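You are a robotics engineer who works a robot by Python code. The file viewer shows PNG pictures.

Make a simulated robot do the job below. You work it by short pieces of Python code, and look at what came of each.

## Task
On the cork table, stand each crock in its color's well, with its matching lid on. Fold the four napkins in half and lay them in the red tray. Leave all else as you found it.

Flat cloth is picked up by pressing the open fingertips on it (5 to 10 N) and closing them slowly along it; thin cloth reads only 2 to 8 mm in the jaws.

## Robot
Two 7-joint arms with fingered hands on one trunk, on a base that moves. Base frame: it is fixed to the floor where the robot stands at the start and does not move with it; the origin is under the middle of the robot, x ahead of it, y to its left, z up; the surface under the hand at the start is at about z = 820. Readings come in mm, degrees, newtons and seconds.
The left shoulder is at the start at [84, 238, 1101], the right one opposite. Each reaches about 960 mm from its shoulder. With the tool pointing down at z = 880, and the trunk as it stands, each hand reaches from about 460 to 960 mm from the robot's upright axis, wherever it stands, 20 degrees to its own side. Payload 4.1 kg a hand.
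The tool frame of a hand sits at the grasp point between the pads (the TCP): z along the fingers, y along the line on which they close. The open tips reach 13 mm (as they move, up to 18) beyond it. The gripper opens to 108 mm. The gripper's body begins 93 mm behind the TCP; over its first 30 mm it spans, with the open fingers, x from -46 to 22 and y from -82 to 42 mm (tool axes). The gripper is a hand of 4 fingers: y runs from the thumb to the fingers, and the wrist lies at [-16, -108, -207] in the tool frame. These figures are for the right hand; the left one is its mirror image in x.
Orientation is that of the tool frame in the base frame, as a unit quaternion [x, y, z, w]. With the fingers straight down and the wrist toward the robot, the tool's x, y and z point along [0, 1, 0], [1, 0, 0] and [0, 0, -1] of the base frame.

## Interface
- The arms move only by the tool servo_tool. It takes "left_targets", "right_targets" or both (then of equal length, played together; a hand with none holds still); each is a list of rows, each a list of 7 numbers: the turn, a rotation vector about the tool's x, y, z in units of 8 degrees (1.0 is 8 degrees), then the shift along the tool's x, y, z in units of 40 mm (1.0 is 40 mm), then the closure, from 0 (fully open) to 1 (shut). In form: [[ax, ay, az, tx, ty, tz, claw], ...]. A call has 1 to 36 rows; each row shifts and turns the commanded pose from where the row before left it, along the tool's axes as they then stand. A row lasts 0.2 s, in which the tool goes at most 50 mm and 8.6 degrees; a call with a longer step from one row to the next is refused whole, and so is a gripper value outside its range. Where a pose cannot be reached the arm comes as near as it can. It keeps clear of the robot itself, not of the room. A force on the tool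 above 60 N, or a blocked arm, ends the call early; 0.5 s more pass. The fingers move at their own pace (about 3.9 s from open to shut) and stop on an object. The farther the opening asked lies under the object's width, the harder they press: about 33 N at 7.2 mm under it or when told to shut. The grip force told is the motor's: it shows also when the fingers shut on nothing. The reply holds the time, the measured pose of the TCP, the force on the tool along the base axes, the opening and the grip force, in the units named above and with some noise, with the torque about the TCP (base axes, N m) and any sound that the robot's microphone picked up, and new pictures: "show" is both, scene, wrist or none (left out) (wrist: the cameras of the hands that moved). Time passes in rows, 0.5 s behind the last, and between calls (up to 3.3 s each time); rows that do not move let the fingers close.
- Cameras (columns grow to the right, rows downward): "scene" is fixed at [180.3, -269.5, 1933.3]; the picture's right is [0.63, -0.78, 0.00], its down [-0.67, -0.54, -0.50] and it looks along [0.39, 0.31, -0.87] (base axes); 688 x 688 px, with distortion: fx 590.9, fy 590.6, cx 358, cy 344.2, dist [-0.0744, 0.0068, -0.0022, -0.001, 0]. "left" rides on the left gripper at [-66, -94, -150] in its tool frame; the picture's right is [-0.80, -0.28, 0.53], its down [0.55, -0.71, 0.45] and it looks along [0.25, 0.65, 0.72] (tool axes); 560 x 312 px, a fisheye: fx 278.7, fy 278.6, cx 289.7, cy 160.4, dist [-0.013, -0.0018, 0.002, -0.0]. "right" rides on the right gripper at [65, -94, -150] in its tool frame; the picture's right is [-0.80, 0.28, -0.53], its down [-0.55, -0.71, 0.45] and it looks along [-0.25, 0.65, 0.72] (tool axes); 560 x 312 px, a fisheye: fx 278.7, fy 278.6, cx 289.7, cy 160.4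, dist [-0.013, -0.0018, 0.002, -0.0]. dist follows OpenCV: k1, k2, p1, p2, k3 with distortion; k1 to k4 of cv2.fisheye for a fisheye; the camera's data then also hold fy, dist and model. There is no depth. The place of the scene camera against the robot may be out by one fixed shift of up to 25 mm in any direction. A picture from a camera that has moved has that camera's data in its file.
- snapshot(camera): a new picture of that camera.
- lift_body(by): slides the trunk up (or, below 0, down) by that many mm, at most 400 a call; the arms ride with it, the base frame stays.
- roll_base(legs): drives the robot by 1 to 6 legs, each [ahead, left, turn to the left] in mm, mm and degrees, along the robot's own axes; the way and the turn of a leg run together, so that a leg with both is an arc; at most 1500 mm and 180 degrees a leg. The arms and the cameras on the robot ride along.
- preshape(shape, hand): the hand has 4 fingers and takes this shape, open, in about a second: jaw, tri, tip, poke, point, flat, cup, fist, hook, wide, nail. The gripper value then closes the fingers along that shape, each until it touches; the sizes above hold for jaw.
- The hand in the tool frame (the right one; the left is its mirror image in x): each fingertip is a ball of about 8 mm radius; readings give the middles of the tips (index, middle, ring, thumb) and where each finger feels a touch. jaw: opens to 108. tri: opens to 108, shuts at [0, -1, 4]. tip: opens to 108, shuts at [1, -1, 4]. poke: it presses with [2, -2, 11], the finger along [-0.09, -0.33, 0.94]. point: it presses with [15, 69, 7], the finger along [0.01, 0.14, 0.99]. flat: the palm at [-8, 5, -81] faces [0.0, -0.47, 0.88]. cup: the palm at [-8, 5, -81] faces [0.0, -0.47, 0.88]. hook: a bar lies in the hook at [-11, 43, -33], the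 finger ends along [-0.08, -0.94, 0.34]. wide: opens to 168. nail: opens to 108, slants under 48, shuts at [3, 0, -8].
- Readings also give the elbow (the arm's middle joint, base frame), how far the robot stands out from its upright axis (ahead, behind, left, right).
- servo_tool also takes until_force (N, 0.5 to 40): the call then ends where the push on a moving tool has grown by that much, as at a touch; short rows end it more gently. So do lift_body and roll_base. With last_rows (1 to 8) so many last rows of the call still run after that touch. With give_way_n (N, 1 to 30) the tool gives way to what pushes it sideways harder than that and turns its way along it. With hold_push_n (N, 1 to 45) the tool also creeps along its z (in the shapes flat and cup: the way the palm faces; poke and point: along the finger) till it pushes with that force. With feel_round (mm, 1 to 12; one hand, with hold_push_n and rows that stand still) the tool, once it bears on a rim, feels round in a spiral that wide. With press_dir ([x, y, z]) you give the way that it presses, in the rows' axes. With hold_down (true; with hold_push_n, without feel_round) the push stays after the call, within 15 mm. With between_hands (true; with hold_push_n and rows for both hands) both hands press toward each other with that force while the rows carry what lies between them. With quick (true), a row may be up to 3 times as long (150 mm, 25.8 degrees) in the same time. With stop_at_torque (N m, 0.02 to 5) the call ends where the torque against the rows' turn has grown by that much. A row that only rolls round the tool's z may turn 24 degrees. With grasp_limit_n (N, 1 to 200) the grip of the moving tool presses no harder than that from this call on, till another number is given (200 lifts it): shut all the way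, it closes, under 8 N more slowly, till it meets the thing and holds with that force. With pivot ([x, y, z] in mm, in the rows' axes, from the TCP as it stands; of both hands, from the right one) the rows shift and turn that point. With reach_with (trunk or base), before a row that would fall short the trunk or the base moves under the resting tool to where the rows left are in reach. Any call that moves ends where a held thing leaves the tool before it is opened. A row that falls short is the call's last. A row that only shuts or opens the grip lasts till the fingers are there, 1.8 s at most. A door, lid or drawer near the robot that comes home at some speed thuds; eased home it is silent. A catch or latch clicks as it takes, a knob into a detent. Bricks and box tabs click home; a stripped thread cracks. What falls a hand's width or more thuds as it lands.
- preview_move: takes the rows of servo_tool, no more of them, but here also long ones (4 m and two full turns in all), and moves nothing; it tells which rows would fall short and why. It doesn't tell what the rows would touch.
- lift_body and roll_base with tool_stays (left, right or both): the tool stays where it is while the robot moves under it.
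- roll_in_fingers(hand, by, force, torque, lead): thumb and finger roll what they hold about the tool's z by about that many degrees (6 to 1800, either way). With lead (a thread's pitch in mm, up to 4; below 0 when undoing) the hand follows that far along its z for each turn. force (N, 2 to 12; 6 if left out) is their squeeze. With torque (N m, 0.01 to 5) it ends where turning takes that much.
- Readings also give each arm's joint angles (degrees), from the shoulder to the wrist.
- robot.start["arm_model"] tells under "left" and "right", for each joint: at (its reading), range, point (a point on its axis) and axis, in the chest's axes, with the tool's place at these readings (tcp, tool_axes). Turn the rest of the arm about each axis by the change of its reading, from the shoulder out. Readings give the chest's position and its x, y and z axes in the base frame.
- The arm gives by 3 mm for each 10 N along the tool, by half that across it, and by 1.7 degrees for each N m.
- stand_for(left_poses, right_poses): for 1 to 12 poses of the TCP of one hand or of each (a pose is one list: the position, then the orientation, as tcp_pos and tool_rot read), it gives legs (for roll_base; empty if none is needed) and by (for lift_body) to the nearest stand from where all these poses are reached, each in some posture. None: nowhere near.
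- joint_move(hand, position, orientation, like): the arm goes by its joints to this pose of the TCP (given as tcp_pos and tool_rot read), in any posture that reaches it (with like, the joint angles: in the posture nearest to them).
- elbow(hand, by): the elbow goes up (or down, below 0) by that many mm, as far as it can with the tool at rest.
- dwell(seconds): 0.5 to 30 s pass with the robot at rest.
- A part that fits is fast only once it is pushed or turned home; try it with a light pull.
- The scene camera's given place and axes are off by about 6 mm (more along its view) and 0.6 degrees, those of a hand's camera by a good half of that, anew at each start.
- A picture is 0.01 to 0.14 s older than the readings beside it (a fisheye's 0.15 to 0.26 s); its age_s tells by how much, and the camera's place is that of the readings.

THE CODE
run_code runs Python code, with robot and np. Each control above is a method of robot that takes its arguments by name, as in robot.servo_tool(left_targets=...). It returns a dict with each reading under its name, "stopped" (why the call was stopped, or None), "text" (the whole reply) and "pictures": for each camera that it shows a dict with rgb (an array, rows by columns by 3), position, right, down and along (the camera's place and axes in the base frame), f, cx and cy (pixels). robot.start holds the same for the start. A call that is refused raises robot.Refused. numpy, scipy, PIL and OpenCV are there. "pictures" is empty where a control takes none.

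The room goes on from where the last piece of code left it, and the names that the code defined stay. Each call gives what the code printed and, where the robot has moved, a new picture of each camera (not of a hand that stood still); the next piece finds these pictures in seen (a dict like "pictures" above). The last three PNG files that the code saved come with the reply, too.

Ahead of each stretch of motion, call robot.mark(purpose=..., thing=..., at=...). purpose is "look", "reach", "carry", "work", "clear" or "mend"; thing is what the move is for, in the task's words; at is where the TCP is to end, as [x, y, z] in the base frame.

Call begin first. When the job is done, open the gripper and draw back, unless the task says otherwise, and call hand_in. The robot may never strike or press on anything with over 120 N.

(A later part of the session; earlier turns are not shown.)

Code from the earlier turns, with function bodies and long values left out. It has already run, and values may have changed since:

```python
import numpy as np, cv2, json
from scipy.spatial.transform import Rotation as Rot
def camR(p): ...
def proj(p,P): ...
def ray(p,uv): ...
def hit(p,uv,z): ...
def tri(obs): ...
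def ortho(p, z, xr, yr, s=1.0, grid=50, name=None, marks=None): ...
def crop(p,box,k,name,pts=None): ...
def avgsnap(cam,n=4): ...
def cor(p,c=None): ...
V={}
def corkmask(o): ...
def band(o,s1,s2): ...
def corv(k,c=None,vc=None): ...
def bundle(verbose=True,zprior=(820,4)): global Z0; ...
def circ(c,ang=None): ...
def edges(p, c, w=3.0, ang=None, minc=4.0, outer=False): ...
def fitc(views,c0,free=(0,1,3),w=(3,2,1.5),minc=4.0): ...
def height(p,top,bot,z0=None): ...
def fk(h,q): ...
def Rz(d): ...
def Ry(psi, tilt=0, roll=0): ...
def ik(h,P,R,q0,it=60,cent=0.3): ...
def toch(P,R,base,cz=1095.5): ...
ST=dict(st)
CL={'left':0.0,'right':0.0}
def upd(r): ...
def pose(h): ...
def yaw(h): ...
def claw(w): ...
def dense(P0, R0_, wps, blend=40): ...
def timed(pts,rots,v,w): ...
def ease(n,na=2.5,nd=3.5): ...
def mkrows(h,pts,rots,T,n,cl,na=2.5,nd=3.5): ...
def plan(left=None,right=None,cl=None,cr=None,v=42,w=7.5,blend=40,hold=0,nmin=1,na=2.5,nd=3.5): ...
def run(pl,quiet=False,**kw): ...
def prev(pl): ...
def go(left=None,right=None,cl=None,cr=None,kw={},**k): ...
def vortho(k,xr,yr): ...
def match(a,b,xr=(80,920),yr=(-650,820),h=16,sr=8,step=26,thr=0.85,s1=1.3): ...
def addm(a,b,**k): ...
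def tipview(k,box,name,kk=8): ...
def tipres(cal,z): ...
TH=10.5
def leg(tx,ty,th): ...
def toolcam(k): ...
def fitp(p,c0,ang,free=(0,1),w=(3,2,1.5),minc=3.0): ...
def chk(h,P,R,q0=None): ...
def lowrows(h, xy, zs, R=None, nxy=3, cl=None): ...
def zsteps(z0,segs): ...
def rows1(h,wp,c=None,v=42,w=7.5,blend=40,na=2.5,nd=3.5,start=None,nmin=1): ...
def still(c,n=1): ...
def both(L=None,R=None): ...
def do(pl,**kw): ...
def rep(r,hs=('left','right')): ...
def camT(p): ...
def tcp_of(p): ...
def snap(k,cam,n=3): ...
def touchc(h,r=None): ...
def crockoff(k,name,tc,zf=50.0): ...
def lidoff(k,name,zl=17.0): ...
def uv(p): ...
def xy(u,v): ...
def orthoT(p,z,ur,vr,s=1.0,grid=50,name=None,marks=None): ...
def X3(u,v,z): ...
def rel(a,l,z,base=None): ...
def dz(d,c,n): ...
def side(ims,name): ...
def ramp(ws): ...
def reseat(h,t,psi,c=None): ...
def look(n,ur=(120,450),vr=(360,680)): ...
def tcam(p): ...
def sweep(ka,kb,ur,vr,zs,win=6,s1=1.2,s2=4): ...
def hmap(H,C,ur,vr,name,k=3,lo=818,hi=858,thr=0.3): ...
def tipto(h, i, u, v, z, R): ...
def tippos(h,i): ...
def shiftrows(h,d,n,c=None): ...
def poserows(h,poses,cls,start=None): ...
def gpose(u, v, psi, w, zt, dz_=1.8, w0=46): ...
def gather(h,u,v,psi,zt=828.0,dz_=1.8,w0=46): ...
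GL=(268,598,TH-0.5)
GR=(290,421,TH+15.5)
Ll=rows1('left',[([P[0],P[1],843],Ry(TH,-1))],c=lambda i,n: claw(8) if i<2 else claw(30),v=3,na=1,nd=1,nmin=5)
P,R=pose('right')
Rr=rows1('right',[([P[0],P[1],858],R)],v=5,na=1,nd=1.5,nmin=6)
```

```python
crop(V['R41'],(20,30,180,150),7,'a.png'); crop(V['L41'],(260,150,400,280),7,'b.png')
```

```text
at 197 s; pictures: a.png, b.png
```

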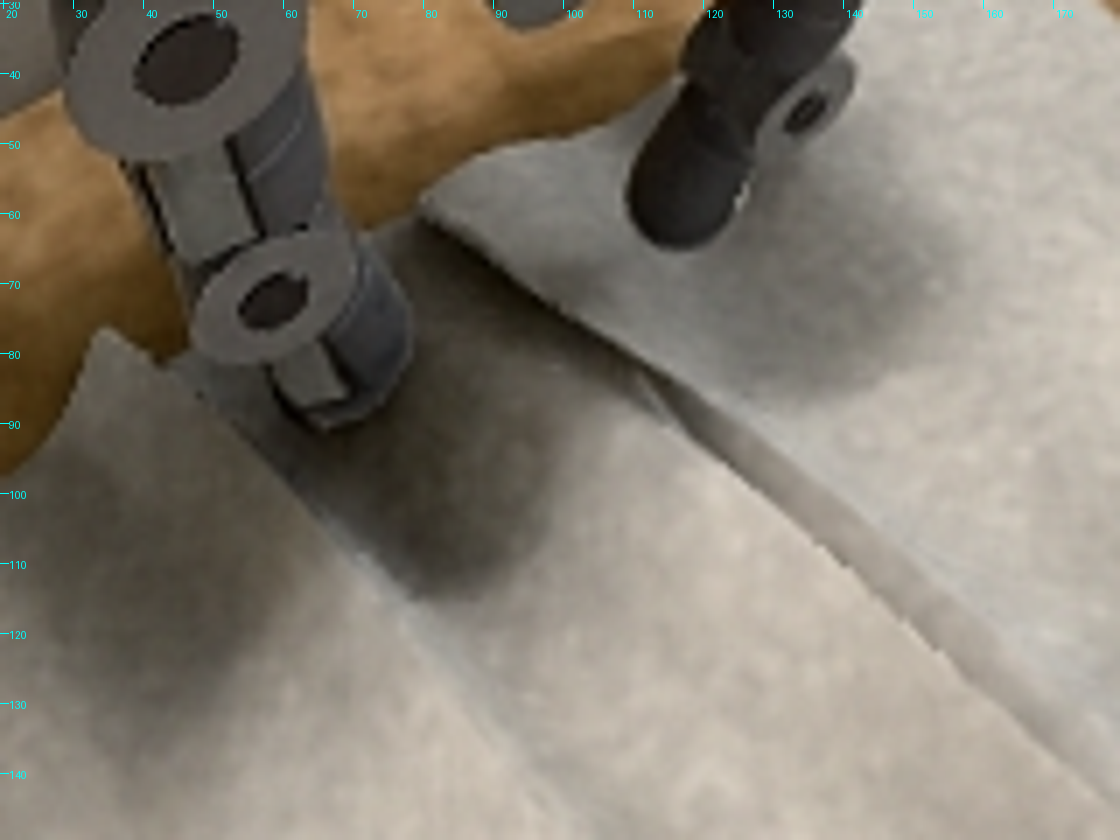

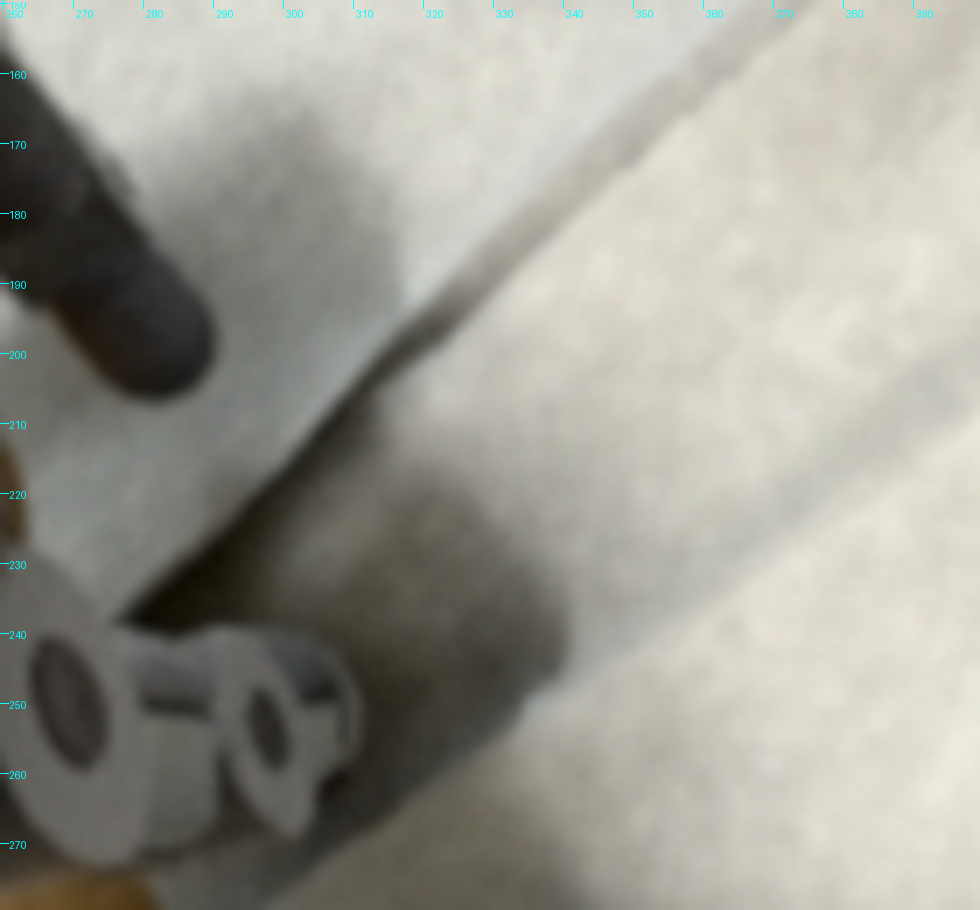

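```python
A,B=corv('R41'),corv('L41')
for a,b in [((111,84),(313,205)),((34.5,76.5),(283,296.5)),((117,91),(320,201)),((75,112),(334,250))]:
    X,e=tri([(A,a),(B,b)]); print(np.r_[uv(X),X[2]].round(1),e)
for z in (822,826,830,834):
    print(z,[uv(hit(A,p,z)).round(0) for p in ((79.5,59),(95,70),(112,81))],[uv(hit(B,p,z)).round(0) for p in ((276,238),(300,217),(316,197))])
H,C=sweep('L41','R41',(150,380),(400,640),np.arange(816,866,1.0),win=5)
hmap(H,C,(150,380),(400,640),'a.png',k=4,lo=818,hi=850,thr=0.25)
```

```text
[254.6 579.9 830.8] [array([ 0. , -0.1]), array([0.1, 0.1])]
[203.5 625.3 831.7] [array([-0.3,  0.4]), array([-0.3, -0.4])]
[258.5 575.9 823.5] [array([ 0.1, -0.1]), array([0.1, 0.1])]
[221.1 582.5 818.6] [array([ 0.2, -0.2]), array([0.2, 0.2])]
822 [array([249., 628.]), array([255., 608.]), array([261., 588.])] [array([252., 621.]), array([257., 596.]), array([264., 578.])]
826 [array([247., 624.]), array([253., 604.]), array([259., 585.])] [array([250., 619.]), array([255., 594.]), array([262., 577.])]
830 [array([245., 620.]), array([251., 601.]), array([257., 583.])] [array([247., 617.]), array([252., 593.]), array([259., 576.])]
834 [array([244., 616.]), array([249., 598.]), array([255., 580.])] [array([245., 615.]), array([250., 591.]), array([257., 574.])]
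at 197 s; pictures: a.png
```

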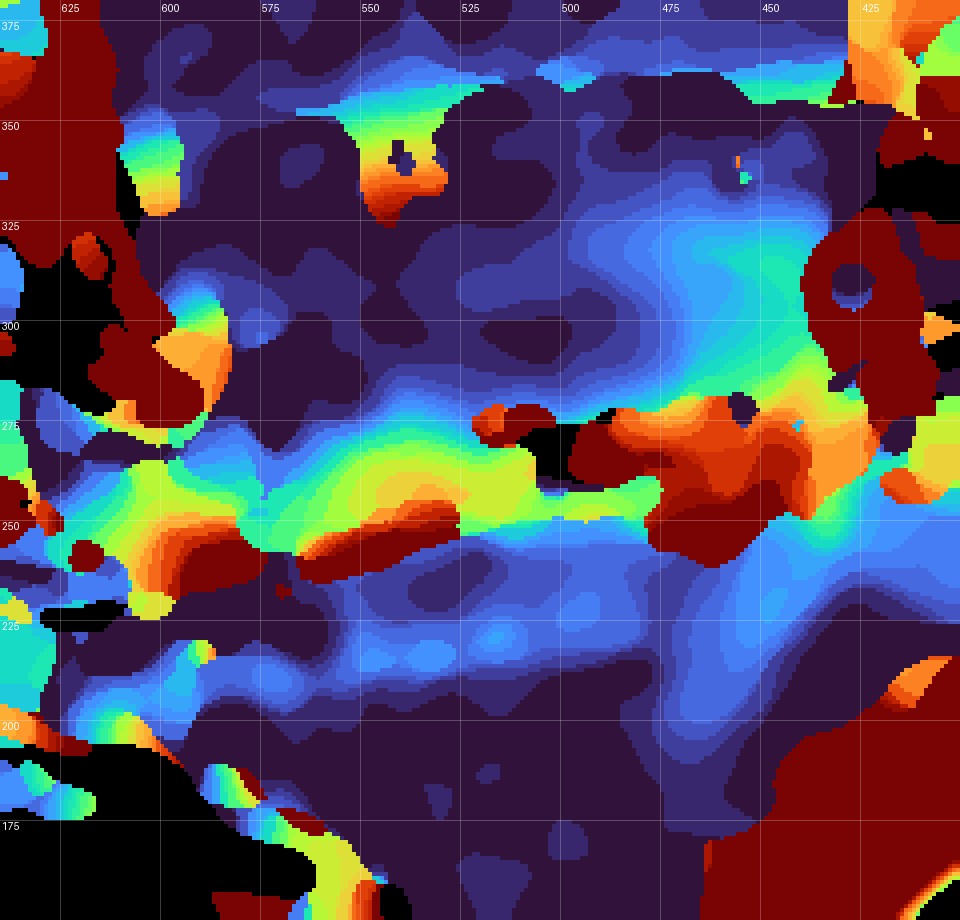

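```python
print(ST['left_fingertips'],ST['right_fingertips'])
def ipose(u,v,psi,w,zi,tilt=0.):
    R=Ry(psi,tilt); return X3(u,v,zi)-R@[0,w/2+8,4.6],R
psi=10.4
ws=[30,30,30,26.5,23,19.5,16,12,8,4]
zs=[834,830.5,829,829,829,829,829,829.3,829.8,830.2]
us=[275.5]*6+[275,274.5,274,273.5]
ps=[ipose(u,597.3,psi,w,z,0) for u,w,z in zip(us,ws,zs)]
for (P,R),w in zip(ps,ws): print(w,np.r_[uv(P),P[2]].round(1))
P,R=ps[2]; 
for i in (0,3):
    C=P+R@np.array(ST['left_fingertips'][i]); print(np.r_[uv(C),C[2]].round(1))
```

```text
[[-0.3, 22.8, 5.2], [9.1, -3.4, -50.5], [26.6, -7.9, -60.3], [1.0, -22.8, 2.6]] [[1.3, 8.1, 3.1], [-8.7, -3.6, -63.5], [-27.3, -5.4, -70.8], [0.9, -7.1, 1.4]]
30 [252.5 597.3 838.6]
30 [252.5 597.3 835.1]
30 [252.5 597.3 833.6]
26.5 [254.3 597.3 833.6]
23 [256.  597.3 833.6]
19.5 [257.8 597.3 833.6]
16 [259.  597.3 833.6]
12 [260.5 597.3 833.9]
8 [262.  597.3 834.4]
4 [263.5 597.3 834.8]
[275.3 597.  828.4]
[229.7 598.4 831. ]
at 197 s; pictures: none, as the robot has not moved
```

```python
robot.mark(purpose='mend',thing='white napkin',at=[float(x) for x in ps[-1][0]])
rows=poserows('left',ps,[claw(w) for w in ws])
r=run(both(rows+still(claw(4),1),None),grasp_limit_n=10)
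print([tippos('left',i) for i in (0,3)]); look(42)
```

```text
t 200.2 stopped: None
  left [150.2 635.2 835. ] yaw 10.4 z [ 0.  0. -1.] F [-2.1, 2.8, 2.2] w 8.7 g 10.1 
     q [33.4, 56.5, -60.0, 121.9, 19.9, -71.9, 73.8] elb [-213.0, 859.0, 1054.0] 
     tips [[-1.5, 7.8, 2.8], [7.7, -2.8, -63.0], [27.0, -3.9, -71.4], [-1.4, -7.5, 1.7]] touch None mean None
[array([271.2, 595.7, 832.2]), array([255.9, 595.8, 833.3])]
at 200 s; pictures: scene, right, left, a.png, b.png, c.png
```

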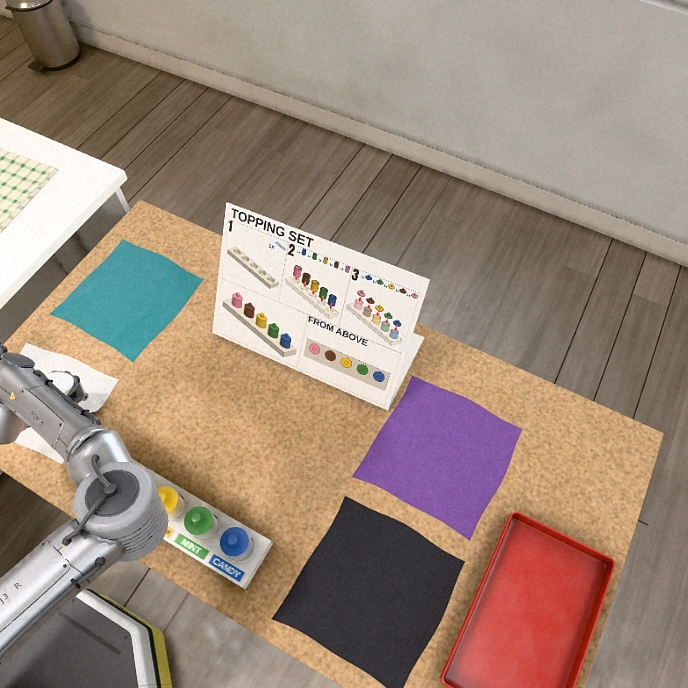

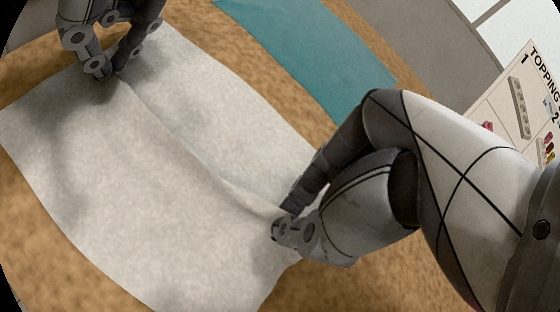

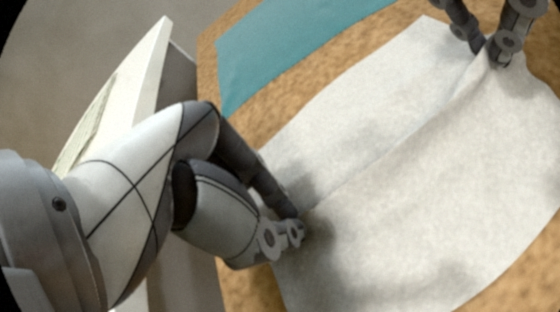

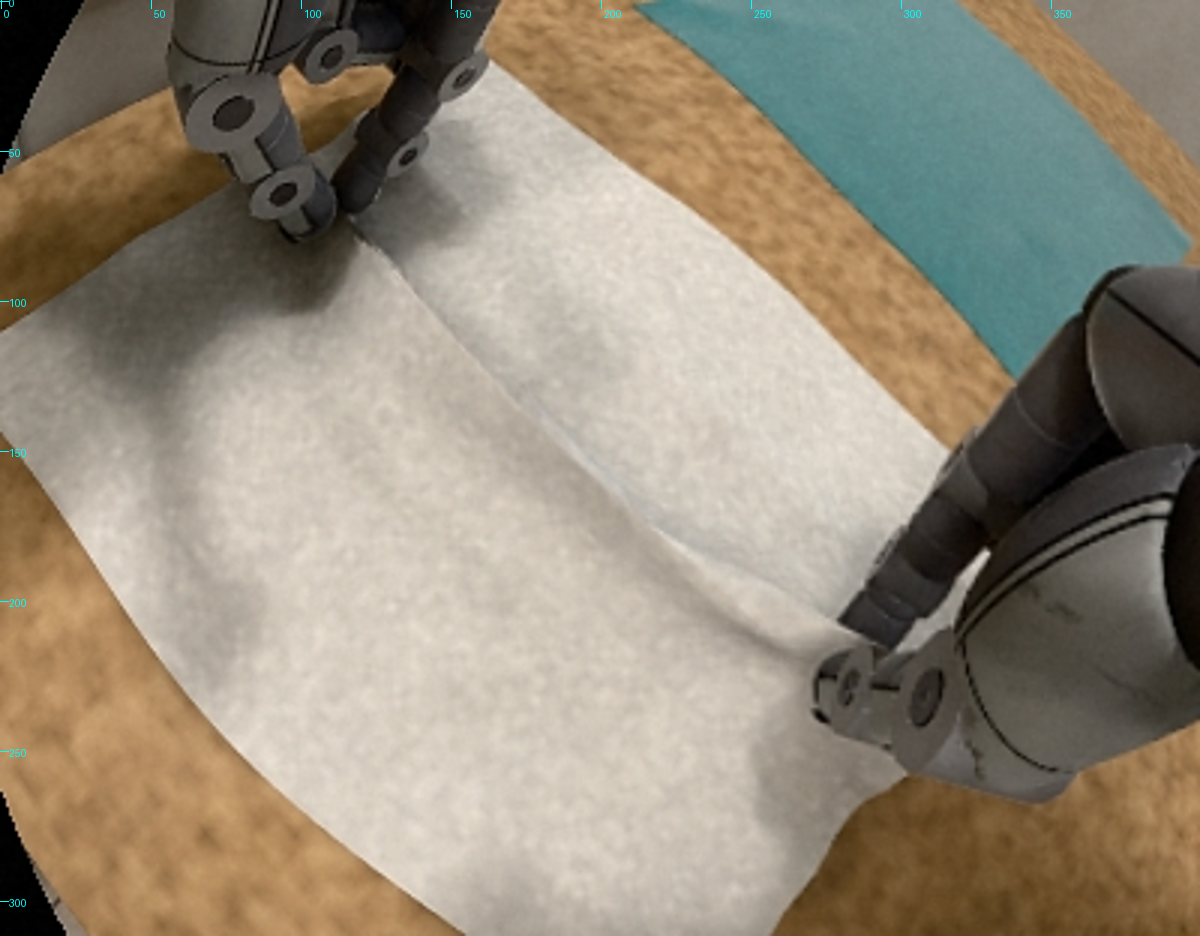

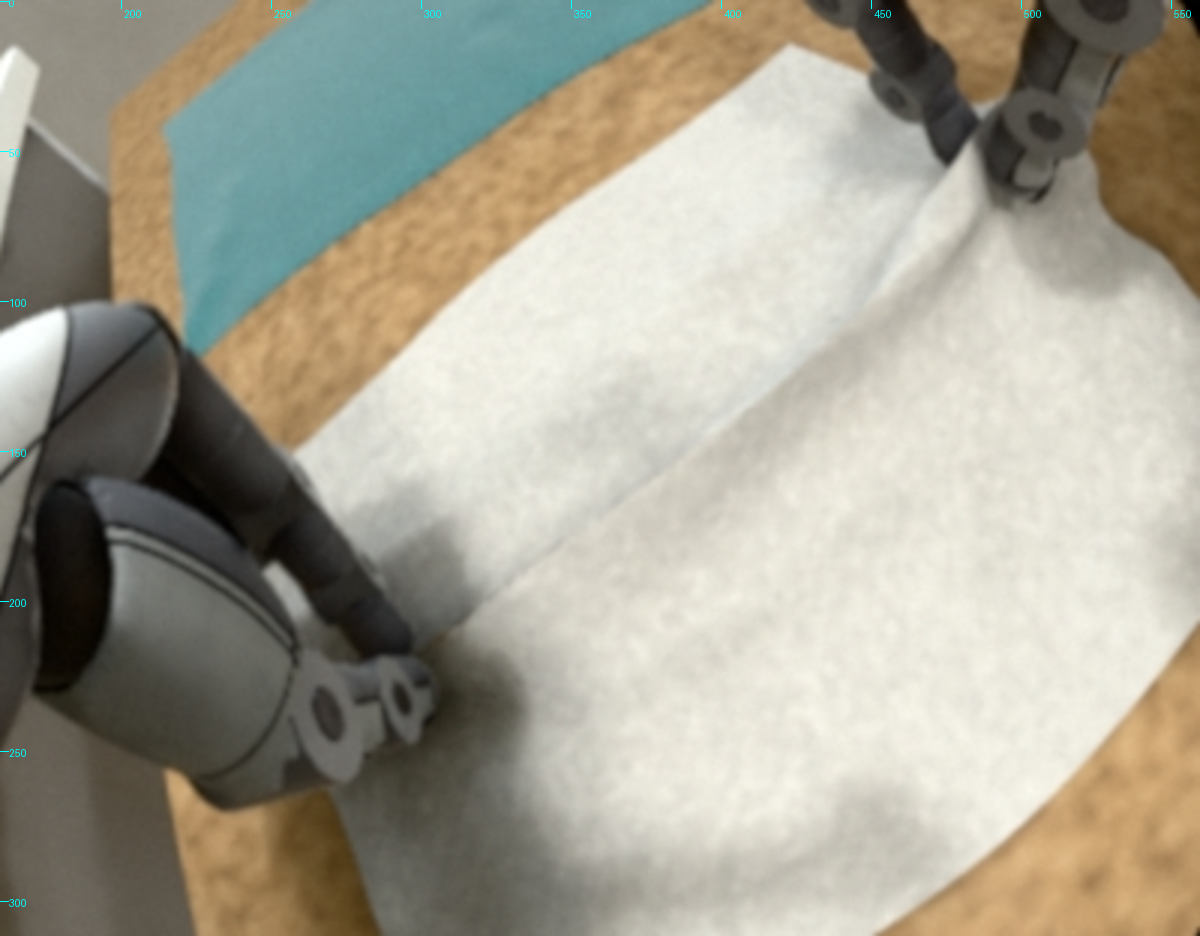

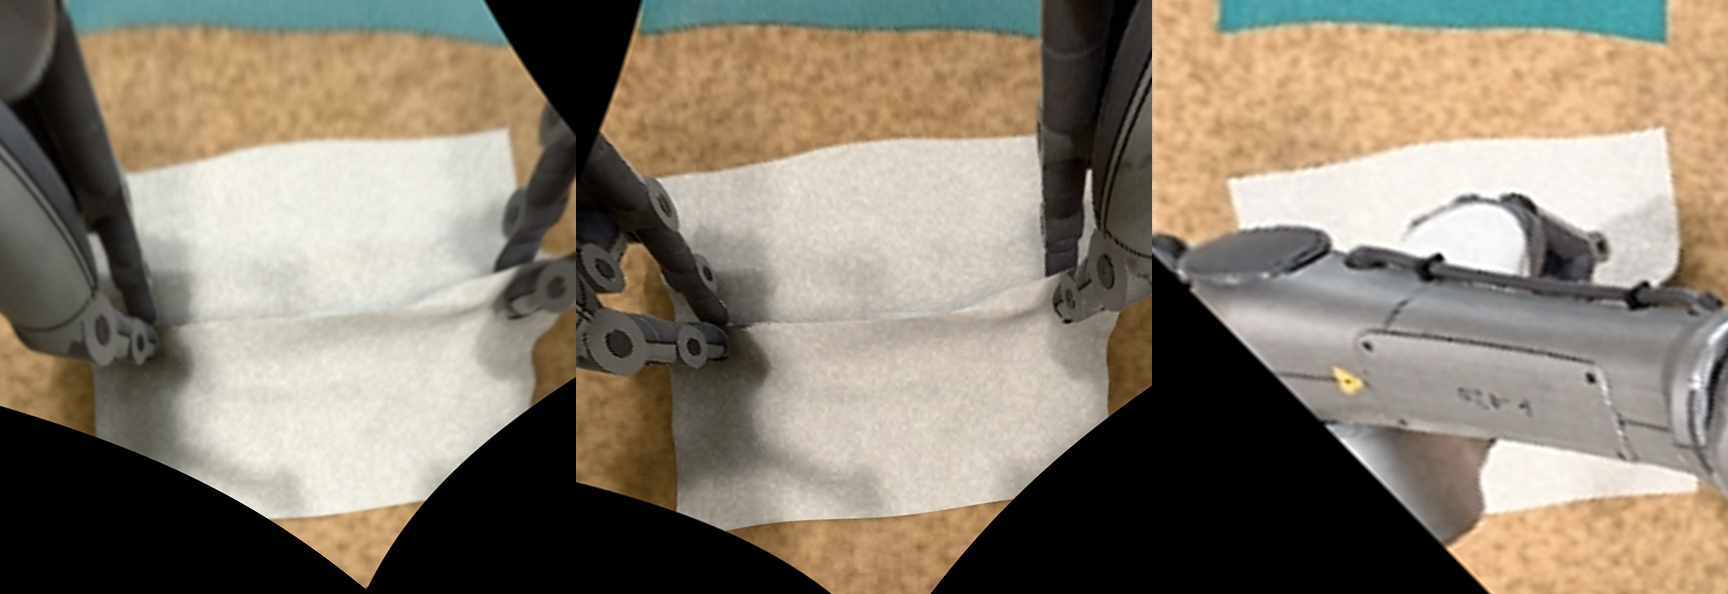

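```python
robot.mark(purpose='work',thing='white napkin',at=[float(x) for x in pose('left')[0]+[0,0,35]])
L=shiftrows('left',[0,0,36],5); Rr=shiftrows('right',[0,0,13],5)
r=run(both(L,Rr)); look(43)
```

```text
t 201.8 stopped: None
  left [149.9 635.2 870.8] yaw 10.4 z [-0.003 -0.    -1.   ] F [-1.8, 0.9, 0.3] w 4.8 g 5.7 
     q [35.6, 58.3, -58.0, 125.7, 24.0, -75.3, 73.5] elb [-208.0, 866.0, 1071.0] 
     tips [[-1.5, 7.8, 2.8], [7.7, -2.8, -63.0], [27.0, -3.9, -71.4], [-0.8, -7.3, 2.4]] touch None mean None
  right [191.2 457.9 870.6] yaw 26.0 z [-0.024 -0.011 -1.   ] F [-0.7, -0.6, -1.2] w 0.0 g 0.3 
     q [75.1, 29.7, -78.8, 96.4, -135.9, 70.2, -104.8] elb [139.0, 76.0, 1170.0] 
     tips [[1.2, 9.1, 4.8], [-9.0, -4.6, -51.7], [-27.0, -8.2, -60.8], [1.0, -8.2, 2.3]] touch None mean None
at 202 s; pictures: scene, right, left, a.png, b.png, c.png
```

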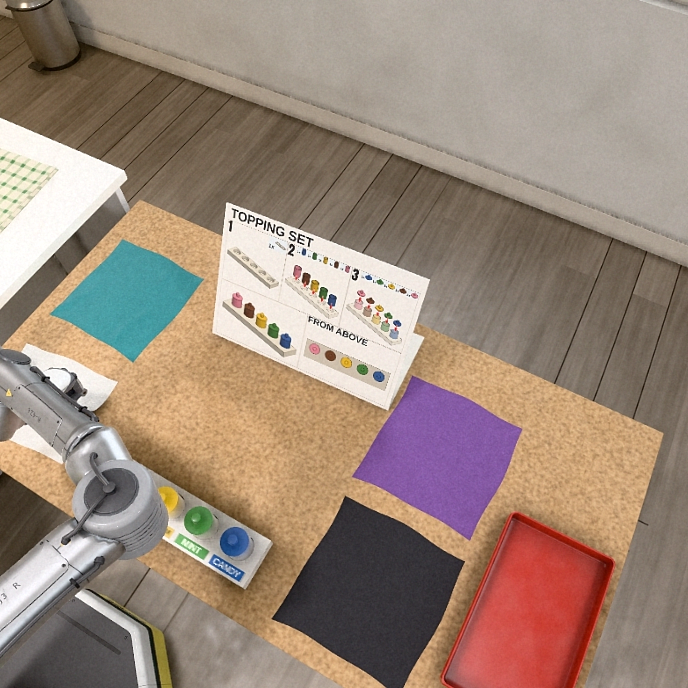

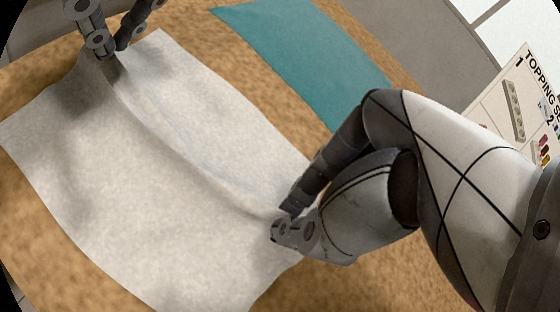

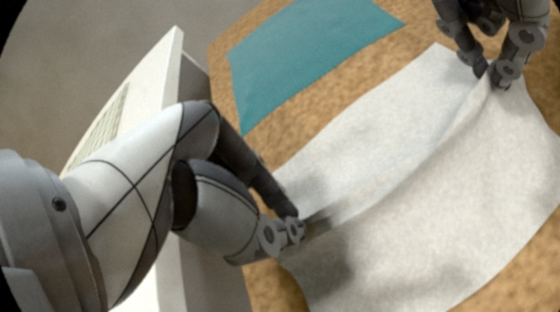

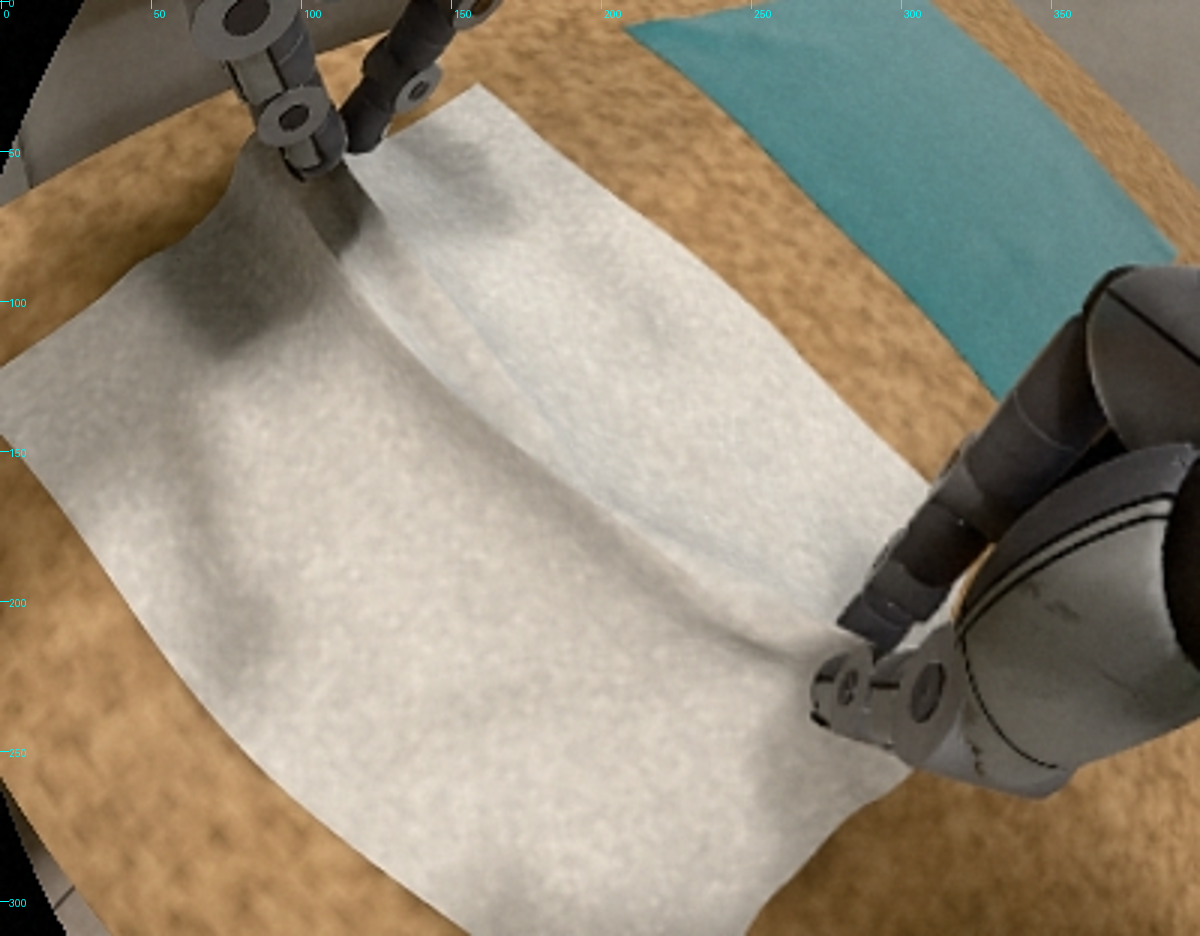

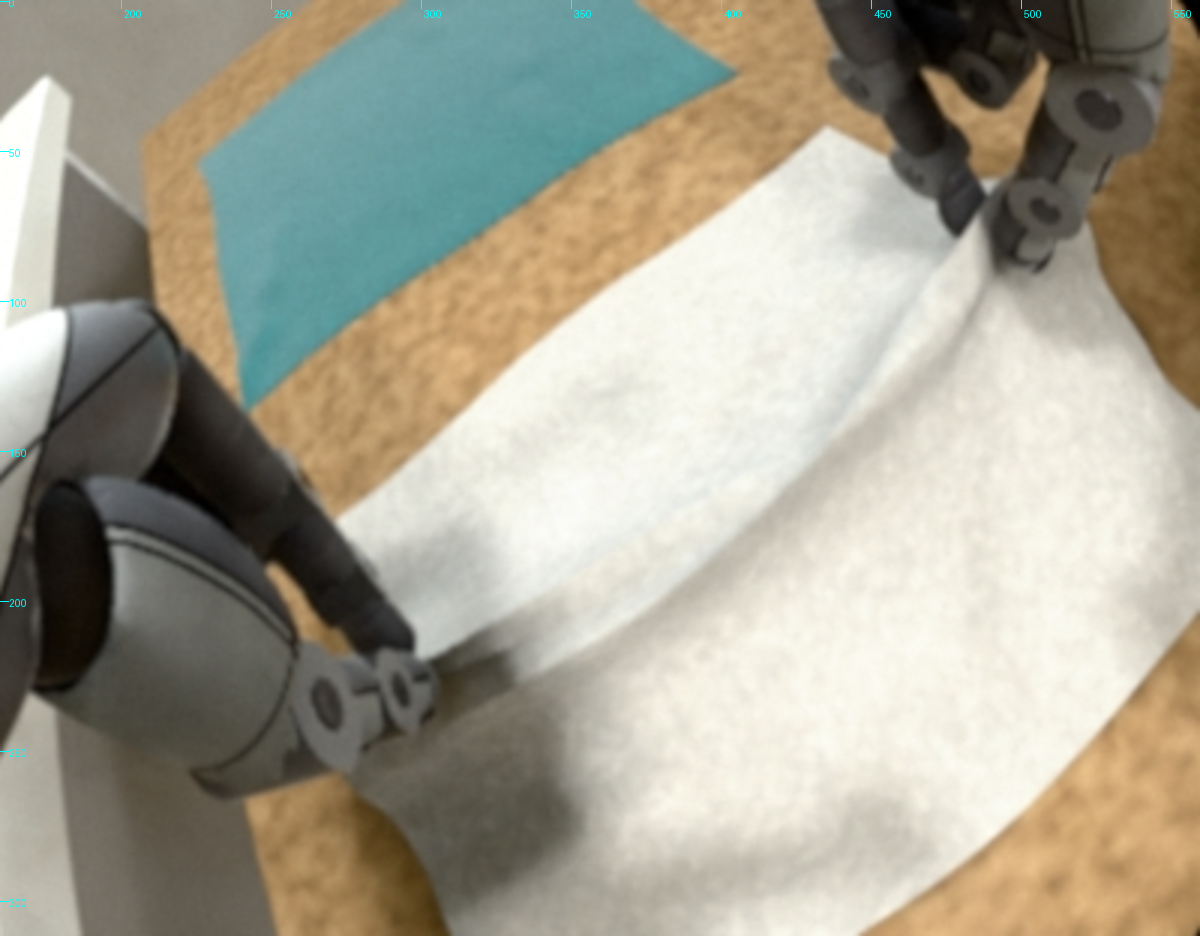

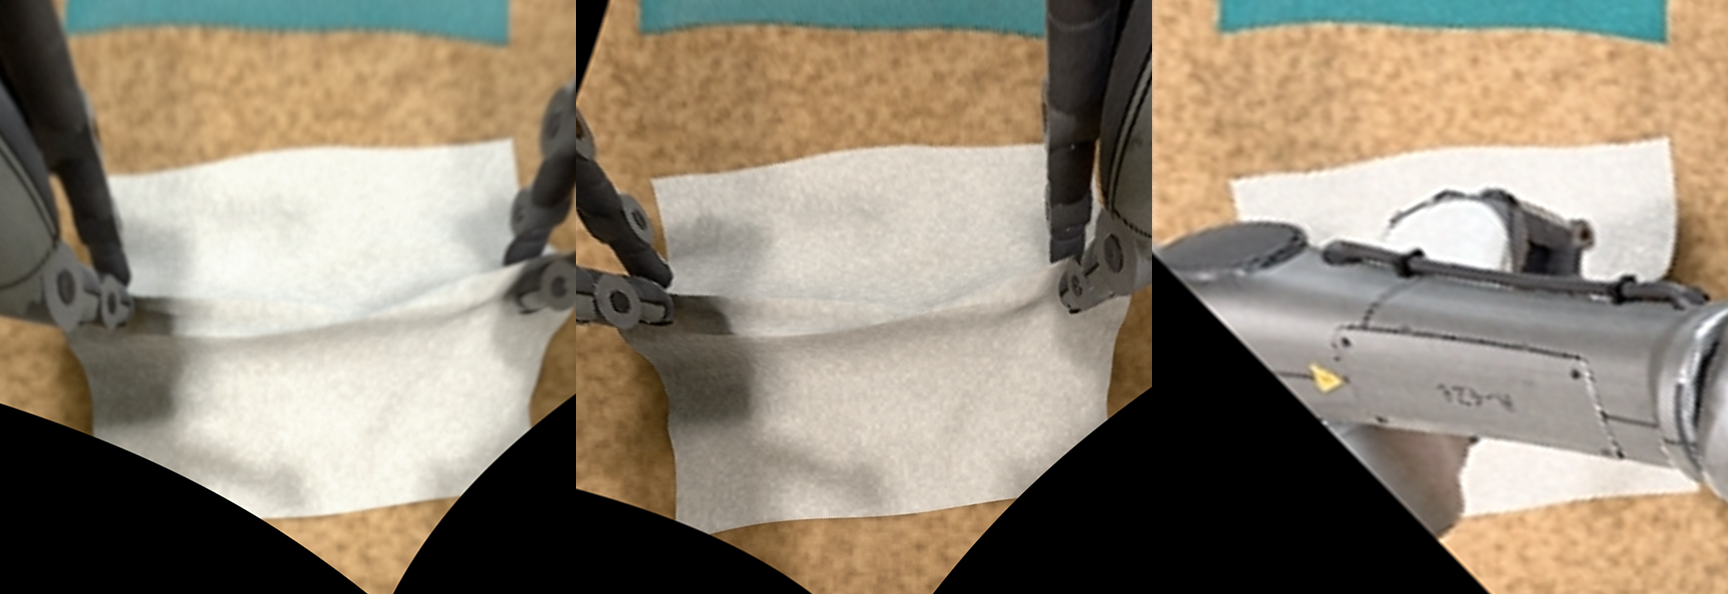

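```python
print({k:ST[k] for k in ST if 'touch' in k or 'grip' in k or 'width' in k or 'open' in k})
print(r['text'])
snap('R44','right',4); snap('L44','left',4)
crop(V['R44'],(60,10,170,100),9,'a.png'); crop(V['L44'],(440,30,540,120),9,'b.png'); crop(V['R44'],(230,170,330,260),9,'c.png')
```

```text
{'left_width': 4.8, 'right_width': 0.0, 'left_touch': [[-3.9, 55.4, 11.7], None, None, None], 'right_touch': [None, None, None, [0.5, -40.9, 12.9]]}
time_s: 201.8
left_tcp_pos: [149.9, 635.2, 870.8]
left_tool_rot: [0.64, 0.768, -0.001, -0.001]
left_ft_force: [-1.8, 0.9, 0.3]
left_ft_torque: [-0.16, -0.38, 0.1]
left_width: 4.8
left_grasp_force: 5.7
left_shape: tip
left_fingertips: [[-1.5, 7.8, 2.8], [7.7, -2.8, -63.0], [27.0, -3.9, -71.4], [-0.8, -7.3, 2.4]]
left_joint angles: [35.6, 58.3, -58.0, 125.7, 24.0, -75.3, 73.5]
left_elbow: [-208.0, 866.0, 1071.0]
right_tcp_pos: [191.2, 457.9, 870.6]
right_tool_rot: [0.53, 0.848, -0.011, -0.007]
right_ft_force: [-0.7, -0.6, -1.2]
right_ft_torque: [0.36, -0.15, -0.1]
right_width: 0.0
right_grasp_force: 0.3
right_shape: tip
right_fingertips: [[1.2, 9.1, 4.8], [-9.0, -4.6, -51.7], [-27.0, -8.2, -60.8], [1.0, -8.2, 2.3]]
right_joint angles: [75.1, 29.7, -78.8, 96.4, -135.9, 70.2, -104.8]
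right_elbow: [139.0, 76.0, 1170.0]
left joints allow a turn about the tool's z of: [240.0, -50.0]
right joints allow a turn about the tool's z of: [310.0, -40.0]
trunk travel left (down, up): [-734.0, 206.0]
robot x, y, heading: [-371.2, 291.9, 11.3]
stands out: [640.0, 290.0, 600.0, 380.0]
chest position: [-368.5, 295.0, 1226.8]
chest axes: [[0.9806, 0.1959, -0.0042], [-0.1959, 0.9806, -0.0012], [0.0038, 0.002, 1.0]]
at 202 s; pictures: a.png, b.png, c.png
```

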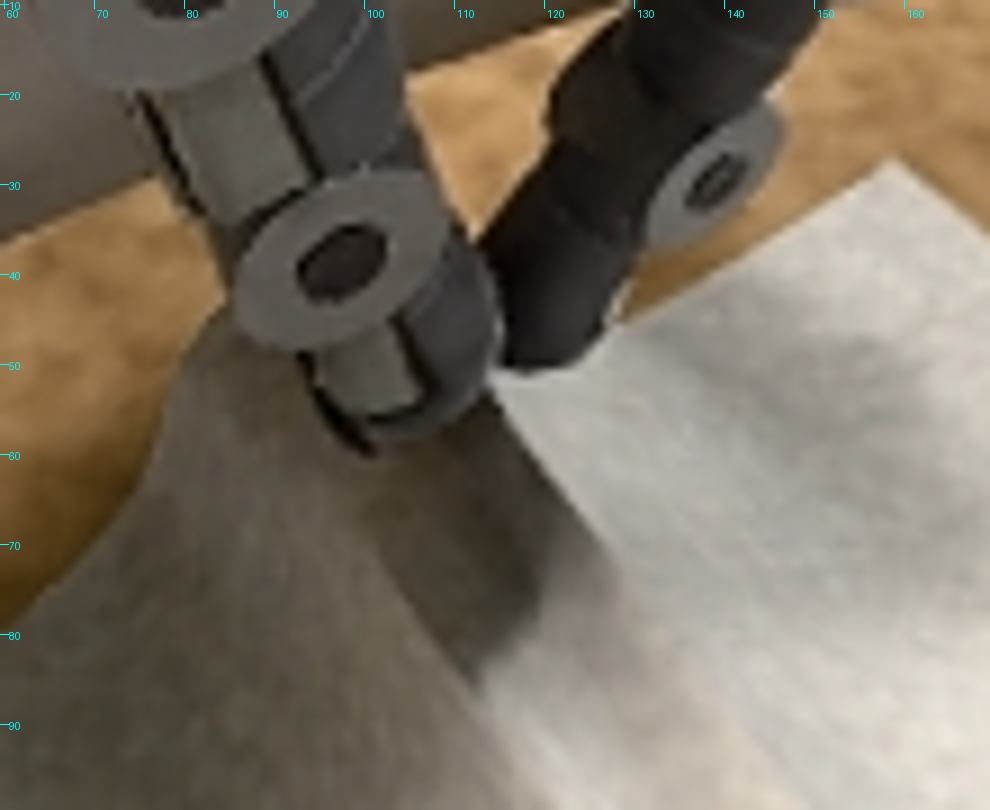

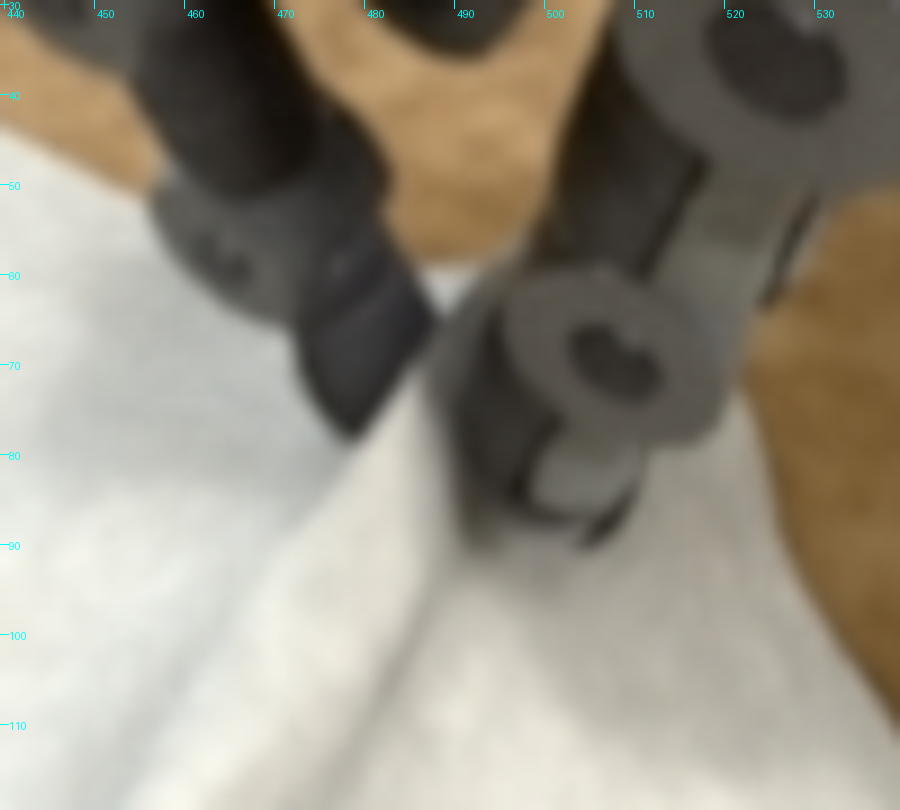

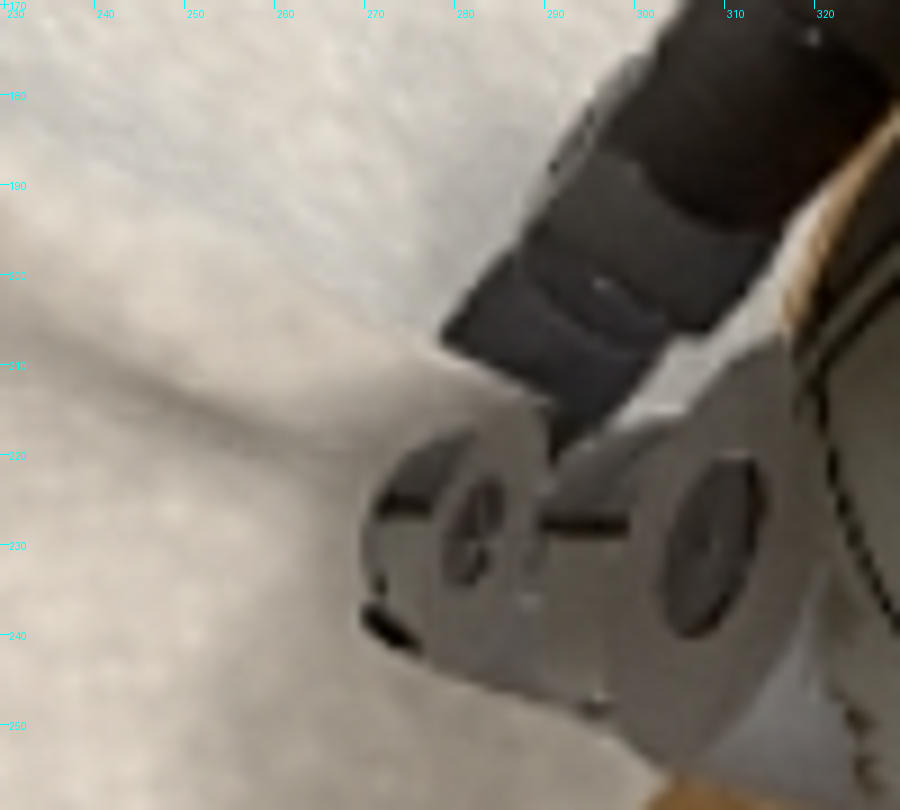

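```python
def pairnow():
    (PL,RL),(PR,RR)=pose('left'),pose('right'); C=(PL+PR)/2; d=PL-PR; phi=np.degrees(np.arctan2(d[1],d[0]))-90
    tl=lambda R: np.degrees(np.arcsin(np.clip(R[2,1],-1,1)))
    return np.array([*uv(C),C[2],phi,np.hypot(*d[:2])/2,yaw('left')-phi,yaw('right')-phi,0.,d[2]/2])
def pairpose(p):
    u,v,z,phi,d,tl,tr,tilt,dz=p; C=X3(u,v,z); Wd=Rz(phi)@[0,1,0.]; T=Rot.from_rotvec(-np.radians(tilt)*Wd).as_matrix()
    return (C+d*Wd+[0,0,dz],T@Ry(phi+tl)),(C-d*Wd-[0,0,dz],T@Ry(phi+tr))
def pairrows(wps,cL=None,cR=None,v=30,w=6,na=2.5,nd=3.5,blend=0.3,p0=None,nmin=1):
    Ps=[pairnow() if p0 is None else np.array(p0,float)]+[np.array(x,float) for x in wps]; pts=[Ps[0]]
    for i in range(1,len(Ps)):
        a,b=Ps[i-1],Ps[i]; l=pts[-1]
        if i<len(Ps)-1:
            c=Ps[i+1]; s=b+(a-b)*blend; e=b+(c-b)*blend
            pts+=[l+(s-l)*t for t in np.linspace(0,1,21)[1:]]+[(1-t)**2*s+2*t*(1-t)*b+t*t*e for t in np.linspace(0,1,21)[1:]]
        else: pts+=[l+(b-l)*t for t in np.linspace(0,1,21)[1:]]
    pp=[pairpose(p) for p in pts]; D={}; dT=0
    for k,h in enumerate(('left','right')):
        P=np.array([q[k][0] for q in pp]); R=Rot.from_matrix([q[k][1] for q in pp])
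        if p0 is None:   # fade out the small difference between the model and the real start
            P0,R0_=pose(h); f=np.clip(1-np.arange(len(P))/20,0,1)
            P=P+np.outer(f,P0-P[0]); R=Rot.from_rotvec(np.outer(f,(Rot.from_matrix(R0_)*R[0].inv()).as_rotvec()))*R
        D[h]=(P,R); dT=np.maximum(dT,np.diff(timed(P,R,v,w)))
    T=np.r_[0,np.cumsum(dT)]; n=nmin
    while ease(n,na,nd)[-1]<T[-1]: n+=1
    return both(mkrows('left',*D['left'],T,n,CL['left'] if cL is None else cL,na,nd),mkrows('right',*D['right'],T,n,CL['right'] if cR is None else cR,na,nd))
p=pairnow(); print(p.round(1)); print(pairpose([0,0,0,0,90,0,0,10,0])[0][1].round(2), Ry(0,10).round(2))
up=[318,503,1005,TH,p[4],-8,8,0,0]
pl=pairrows([[272,505,950,p[3]-1,p[4],p[5]-2,p[6]-2,0,0],up],cR=1.0,v=18); print(len(pl['left_targets'])); print(robot.preview_move(**pl)['text'])
def arc(b0,lg,n=20):
    out=[]
    for t in np.linspace(0,1,n+1):
        a=np.radians(lg[2]*t); k=np.sin(a/2)/(a/2) if abs(a)>1e-9 else 1
        d=Rz(b0[2]+lg[2]*t/2)[:2,:2]@np.array(lg[:2])*t*k; out.append([b0[0]+d[0],b0[1]+d[1],b0[2]+lg[2]*t])
    return out
b0=ST['robot x, y, heading']; lg=leg(*xy(-150,-70),TH-52); print(lg)
Cw=X3(up[0],up[1],0)
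for b in arc(b0,lg,10):
    f=lambda P: uv(np.r_[np.array(b[:2])+Rz(b[2]-b0[2])[:2,:2]@(P[:2]-np.array(b0[:2])),0]).round()
    print(uv(np.r_[b[:2],0]).round(),round(b[2]-TH),f(X3(up[0],up[1]+125,0)),f(Cw),f(X3(up[0],up[1]-125,0)))
```

```text
[267.4 506.4 870.8  13.1  91.1  -2.7  12.9   0.    0.2]
[[ 0.    0.98  0.17]
 [ 1.    0.    0.  ]
 [ 0.    0.17 -0.98]] [[ 0.    0.98  0.17]
 [ 1.    0.    0.  ]
 [ 0.    0.17 -0.98]]
12
every row is in reach
left fingertips at the last pose, as now bent (base frame): [[211.0, 640.0, 1002.0], [201.0, 651.0, 1068.0], [199.0, 669.0, 1076.0], [197.0, 641.0, 1003.0]]
right fingertips at the last pose, as now bent (base frame): [[246.0, 467.0, 1000.0], [237.0, 453.0, 1057.0], [239.0, 434.0, 1066.0], [230.0, 461.0, 1002.0]]
[341.34659162892495, -324.4215308790046, -52.8]
[-312.  355.] 1 [318. 628.] [318. 503.] [318. 378.]
[-279.  321.] -4 [374. 535.] [362. 411.] [351. 286.]
[-249.  285.] -10 [420. 438.] [397. 315.] [375. 192.]
[-223.  246.] -15 [458. 337.] [424. 217.] [390.  96.]
[-200.  204.] -20 [486. 233.] [441. 116.] [396.  -1.]
[-181.  161.] -26 [505. 126.] [449.  14.] [393. -98.]
[-166.  117.] -31 [513.  18.] [447. -88.] [ 382. -194.]
[-156.   71.] -36 [512. -90.] [ 437. -189.] [ 361. -289.]
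[-150.   24.] -41 [ 500. -197.] [ 416. -289.] [ 332. -382.]
[-148.  -23.] -47 [ 479. -303.] [ 387. -387.] [ 295. -472.]
[-150.  -70.] -52 [ 448. -406.] [ 349. -482.] [ 249. -558.]
at 202 s; pictures: scene
```

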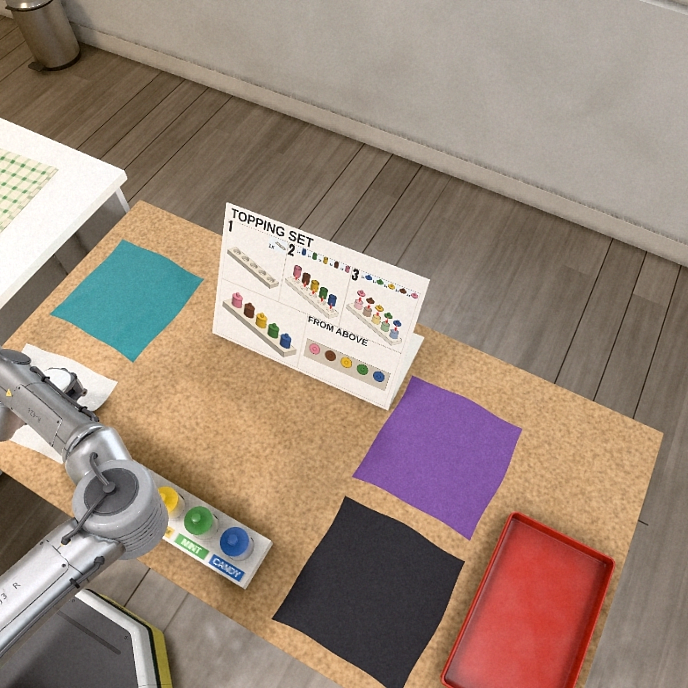

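```python
up=[305,504,1005,TH,p[4],-8,8,0,0]
pl=pairrows([[270,506,950,p[3]-1,p[4],p[5]-2,p[6]-2,0,0],up],cR=1.0,v=18)
robot.mark(purpose='work',thing='white napkin',at=[float(x) for x in pairpose(up)[1][0]])
r=do(pl)
snap('R45','right',2); snap('L45','left',2); crop(V['R45'],(0,0,400,312),3,'a.png'); crop(V['L45'],(160,0,560,312),3,'b.png')
```

```text
t 202.8 stopped: stopped in row 3 (left hand): the held thing left the tool; the commanded pose is now the measured one
  left [150.1 635.5 886.2] yaw 9.9 z [-0.003 -0.    -1.   ] F [0.4, -0.2, -1.9] w 3.8 g 0.0 
     q [37.3, 59.7, -57.9, 127.1, 26.2, -75.8, 73.6] elb [-205.0, 871.0, 1083.0] 
     tips [[-1.4, 10.0, 3.9], [9.6, -3.7, -53.4], [26.4, -7.7, -60.2], [-0.8, -10.8, 4.0]] touch None mean None
  right [192.4 458.1 886.8] yaw 25.5 z [-0.016 -0.006 -1.   ] F [-0.1, 0.2, -0.7] w 0.4 g 8.4 
     q [76.3, 30.4, -78.0, 97.5, -135.1, 71.4, -104.3] elb [141.0, 75.0, 1180.0] 
     tips [[1.2, 8.0, 3.8], [-9.6, -3.9, -59.4], [-26.7, -7.0, -66.9], [0.6, -7.2, 2.8]] touch None mean None
settled by [-0.2  0.2 -0.4]
settled by [ 0.3  0.4 -0.1]
at 203 s; pictures: scene, right, left, a.png, b.png
```

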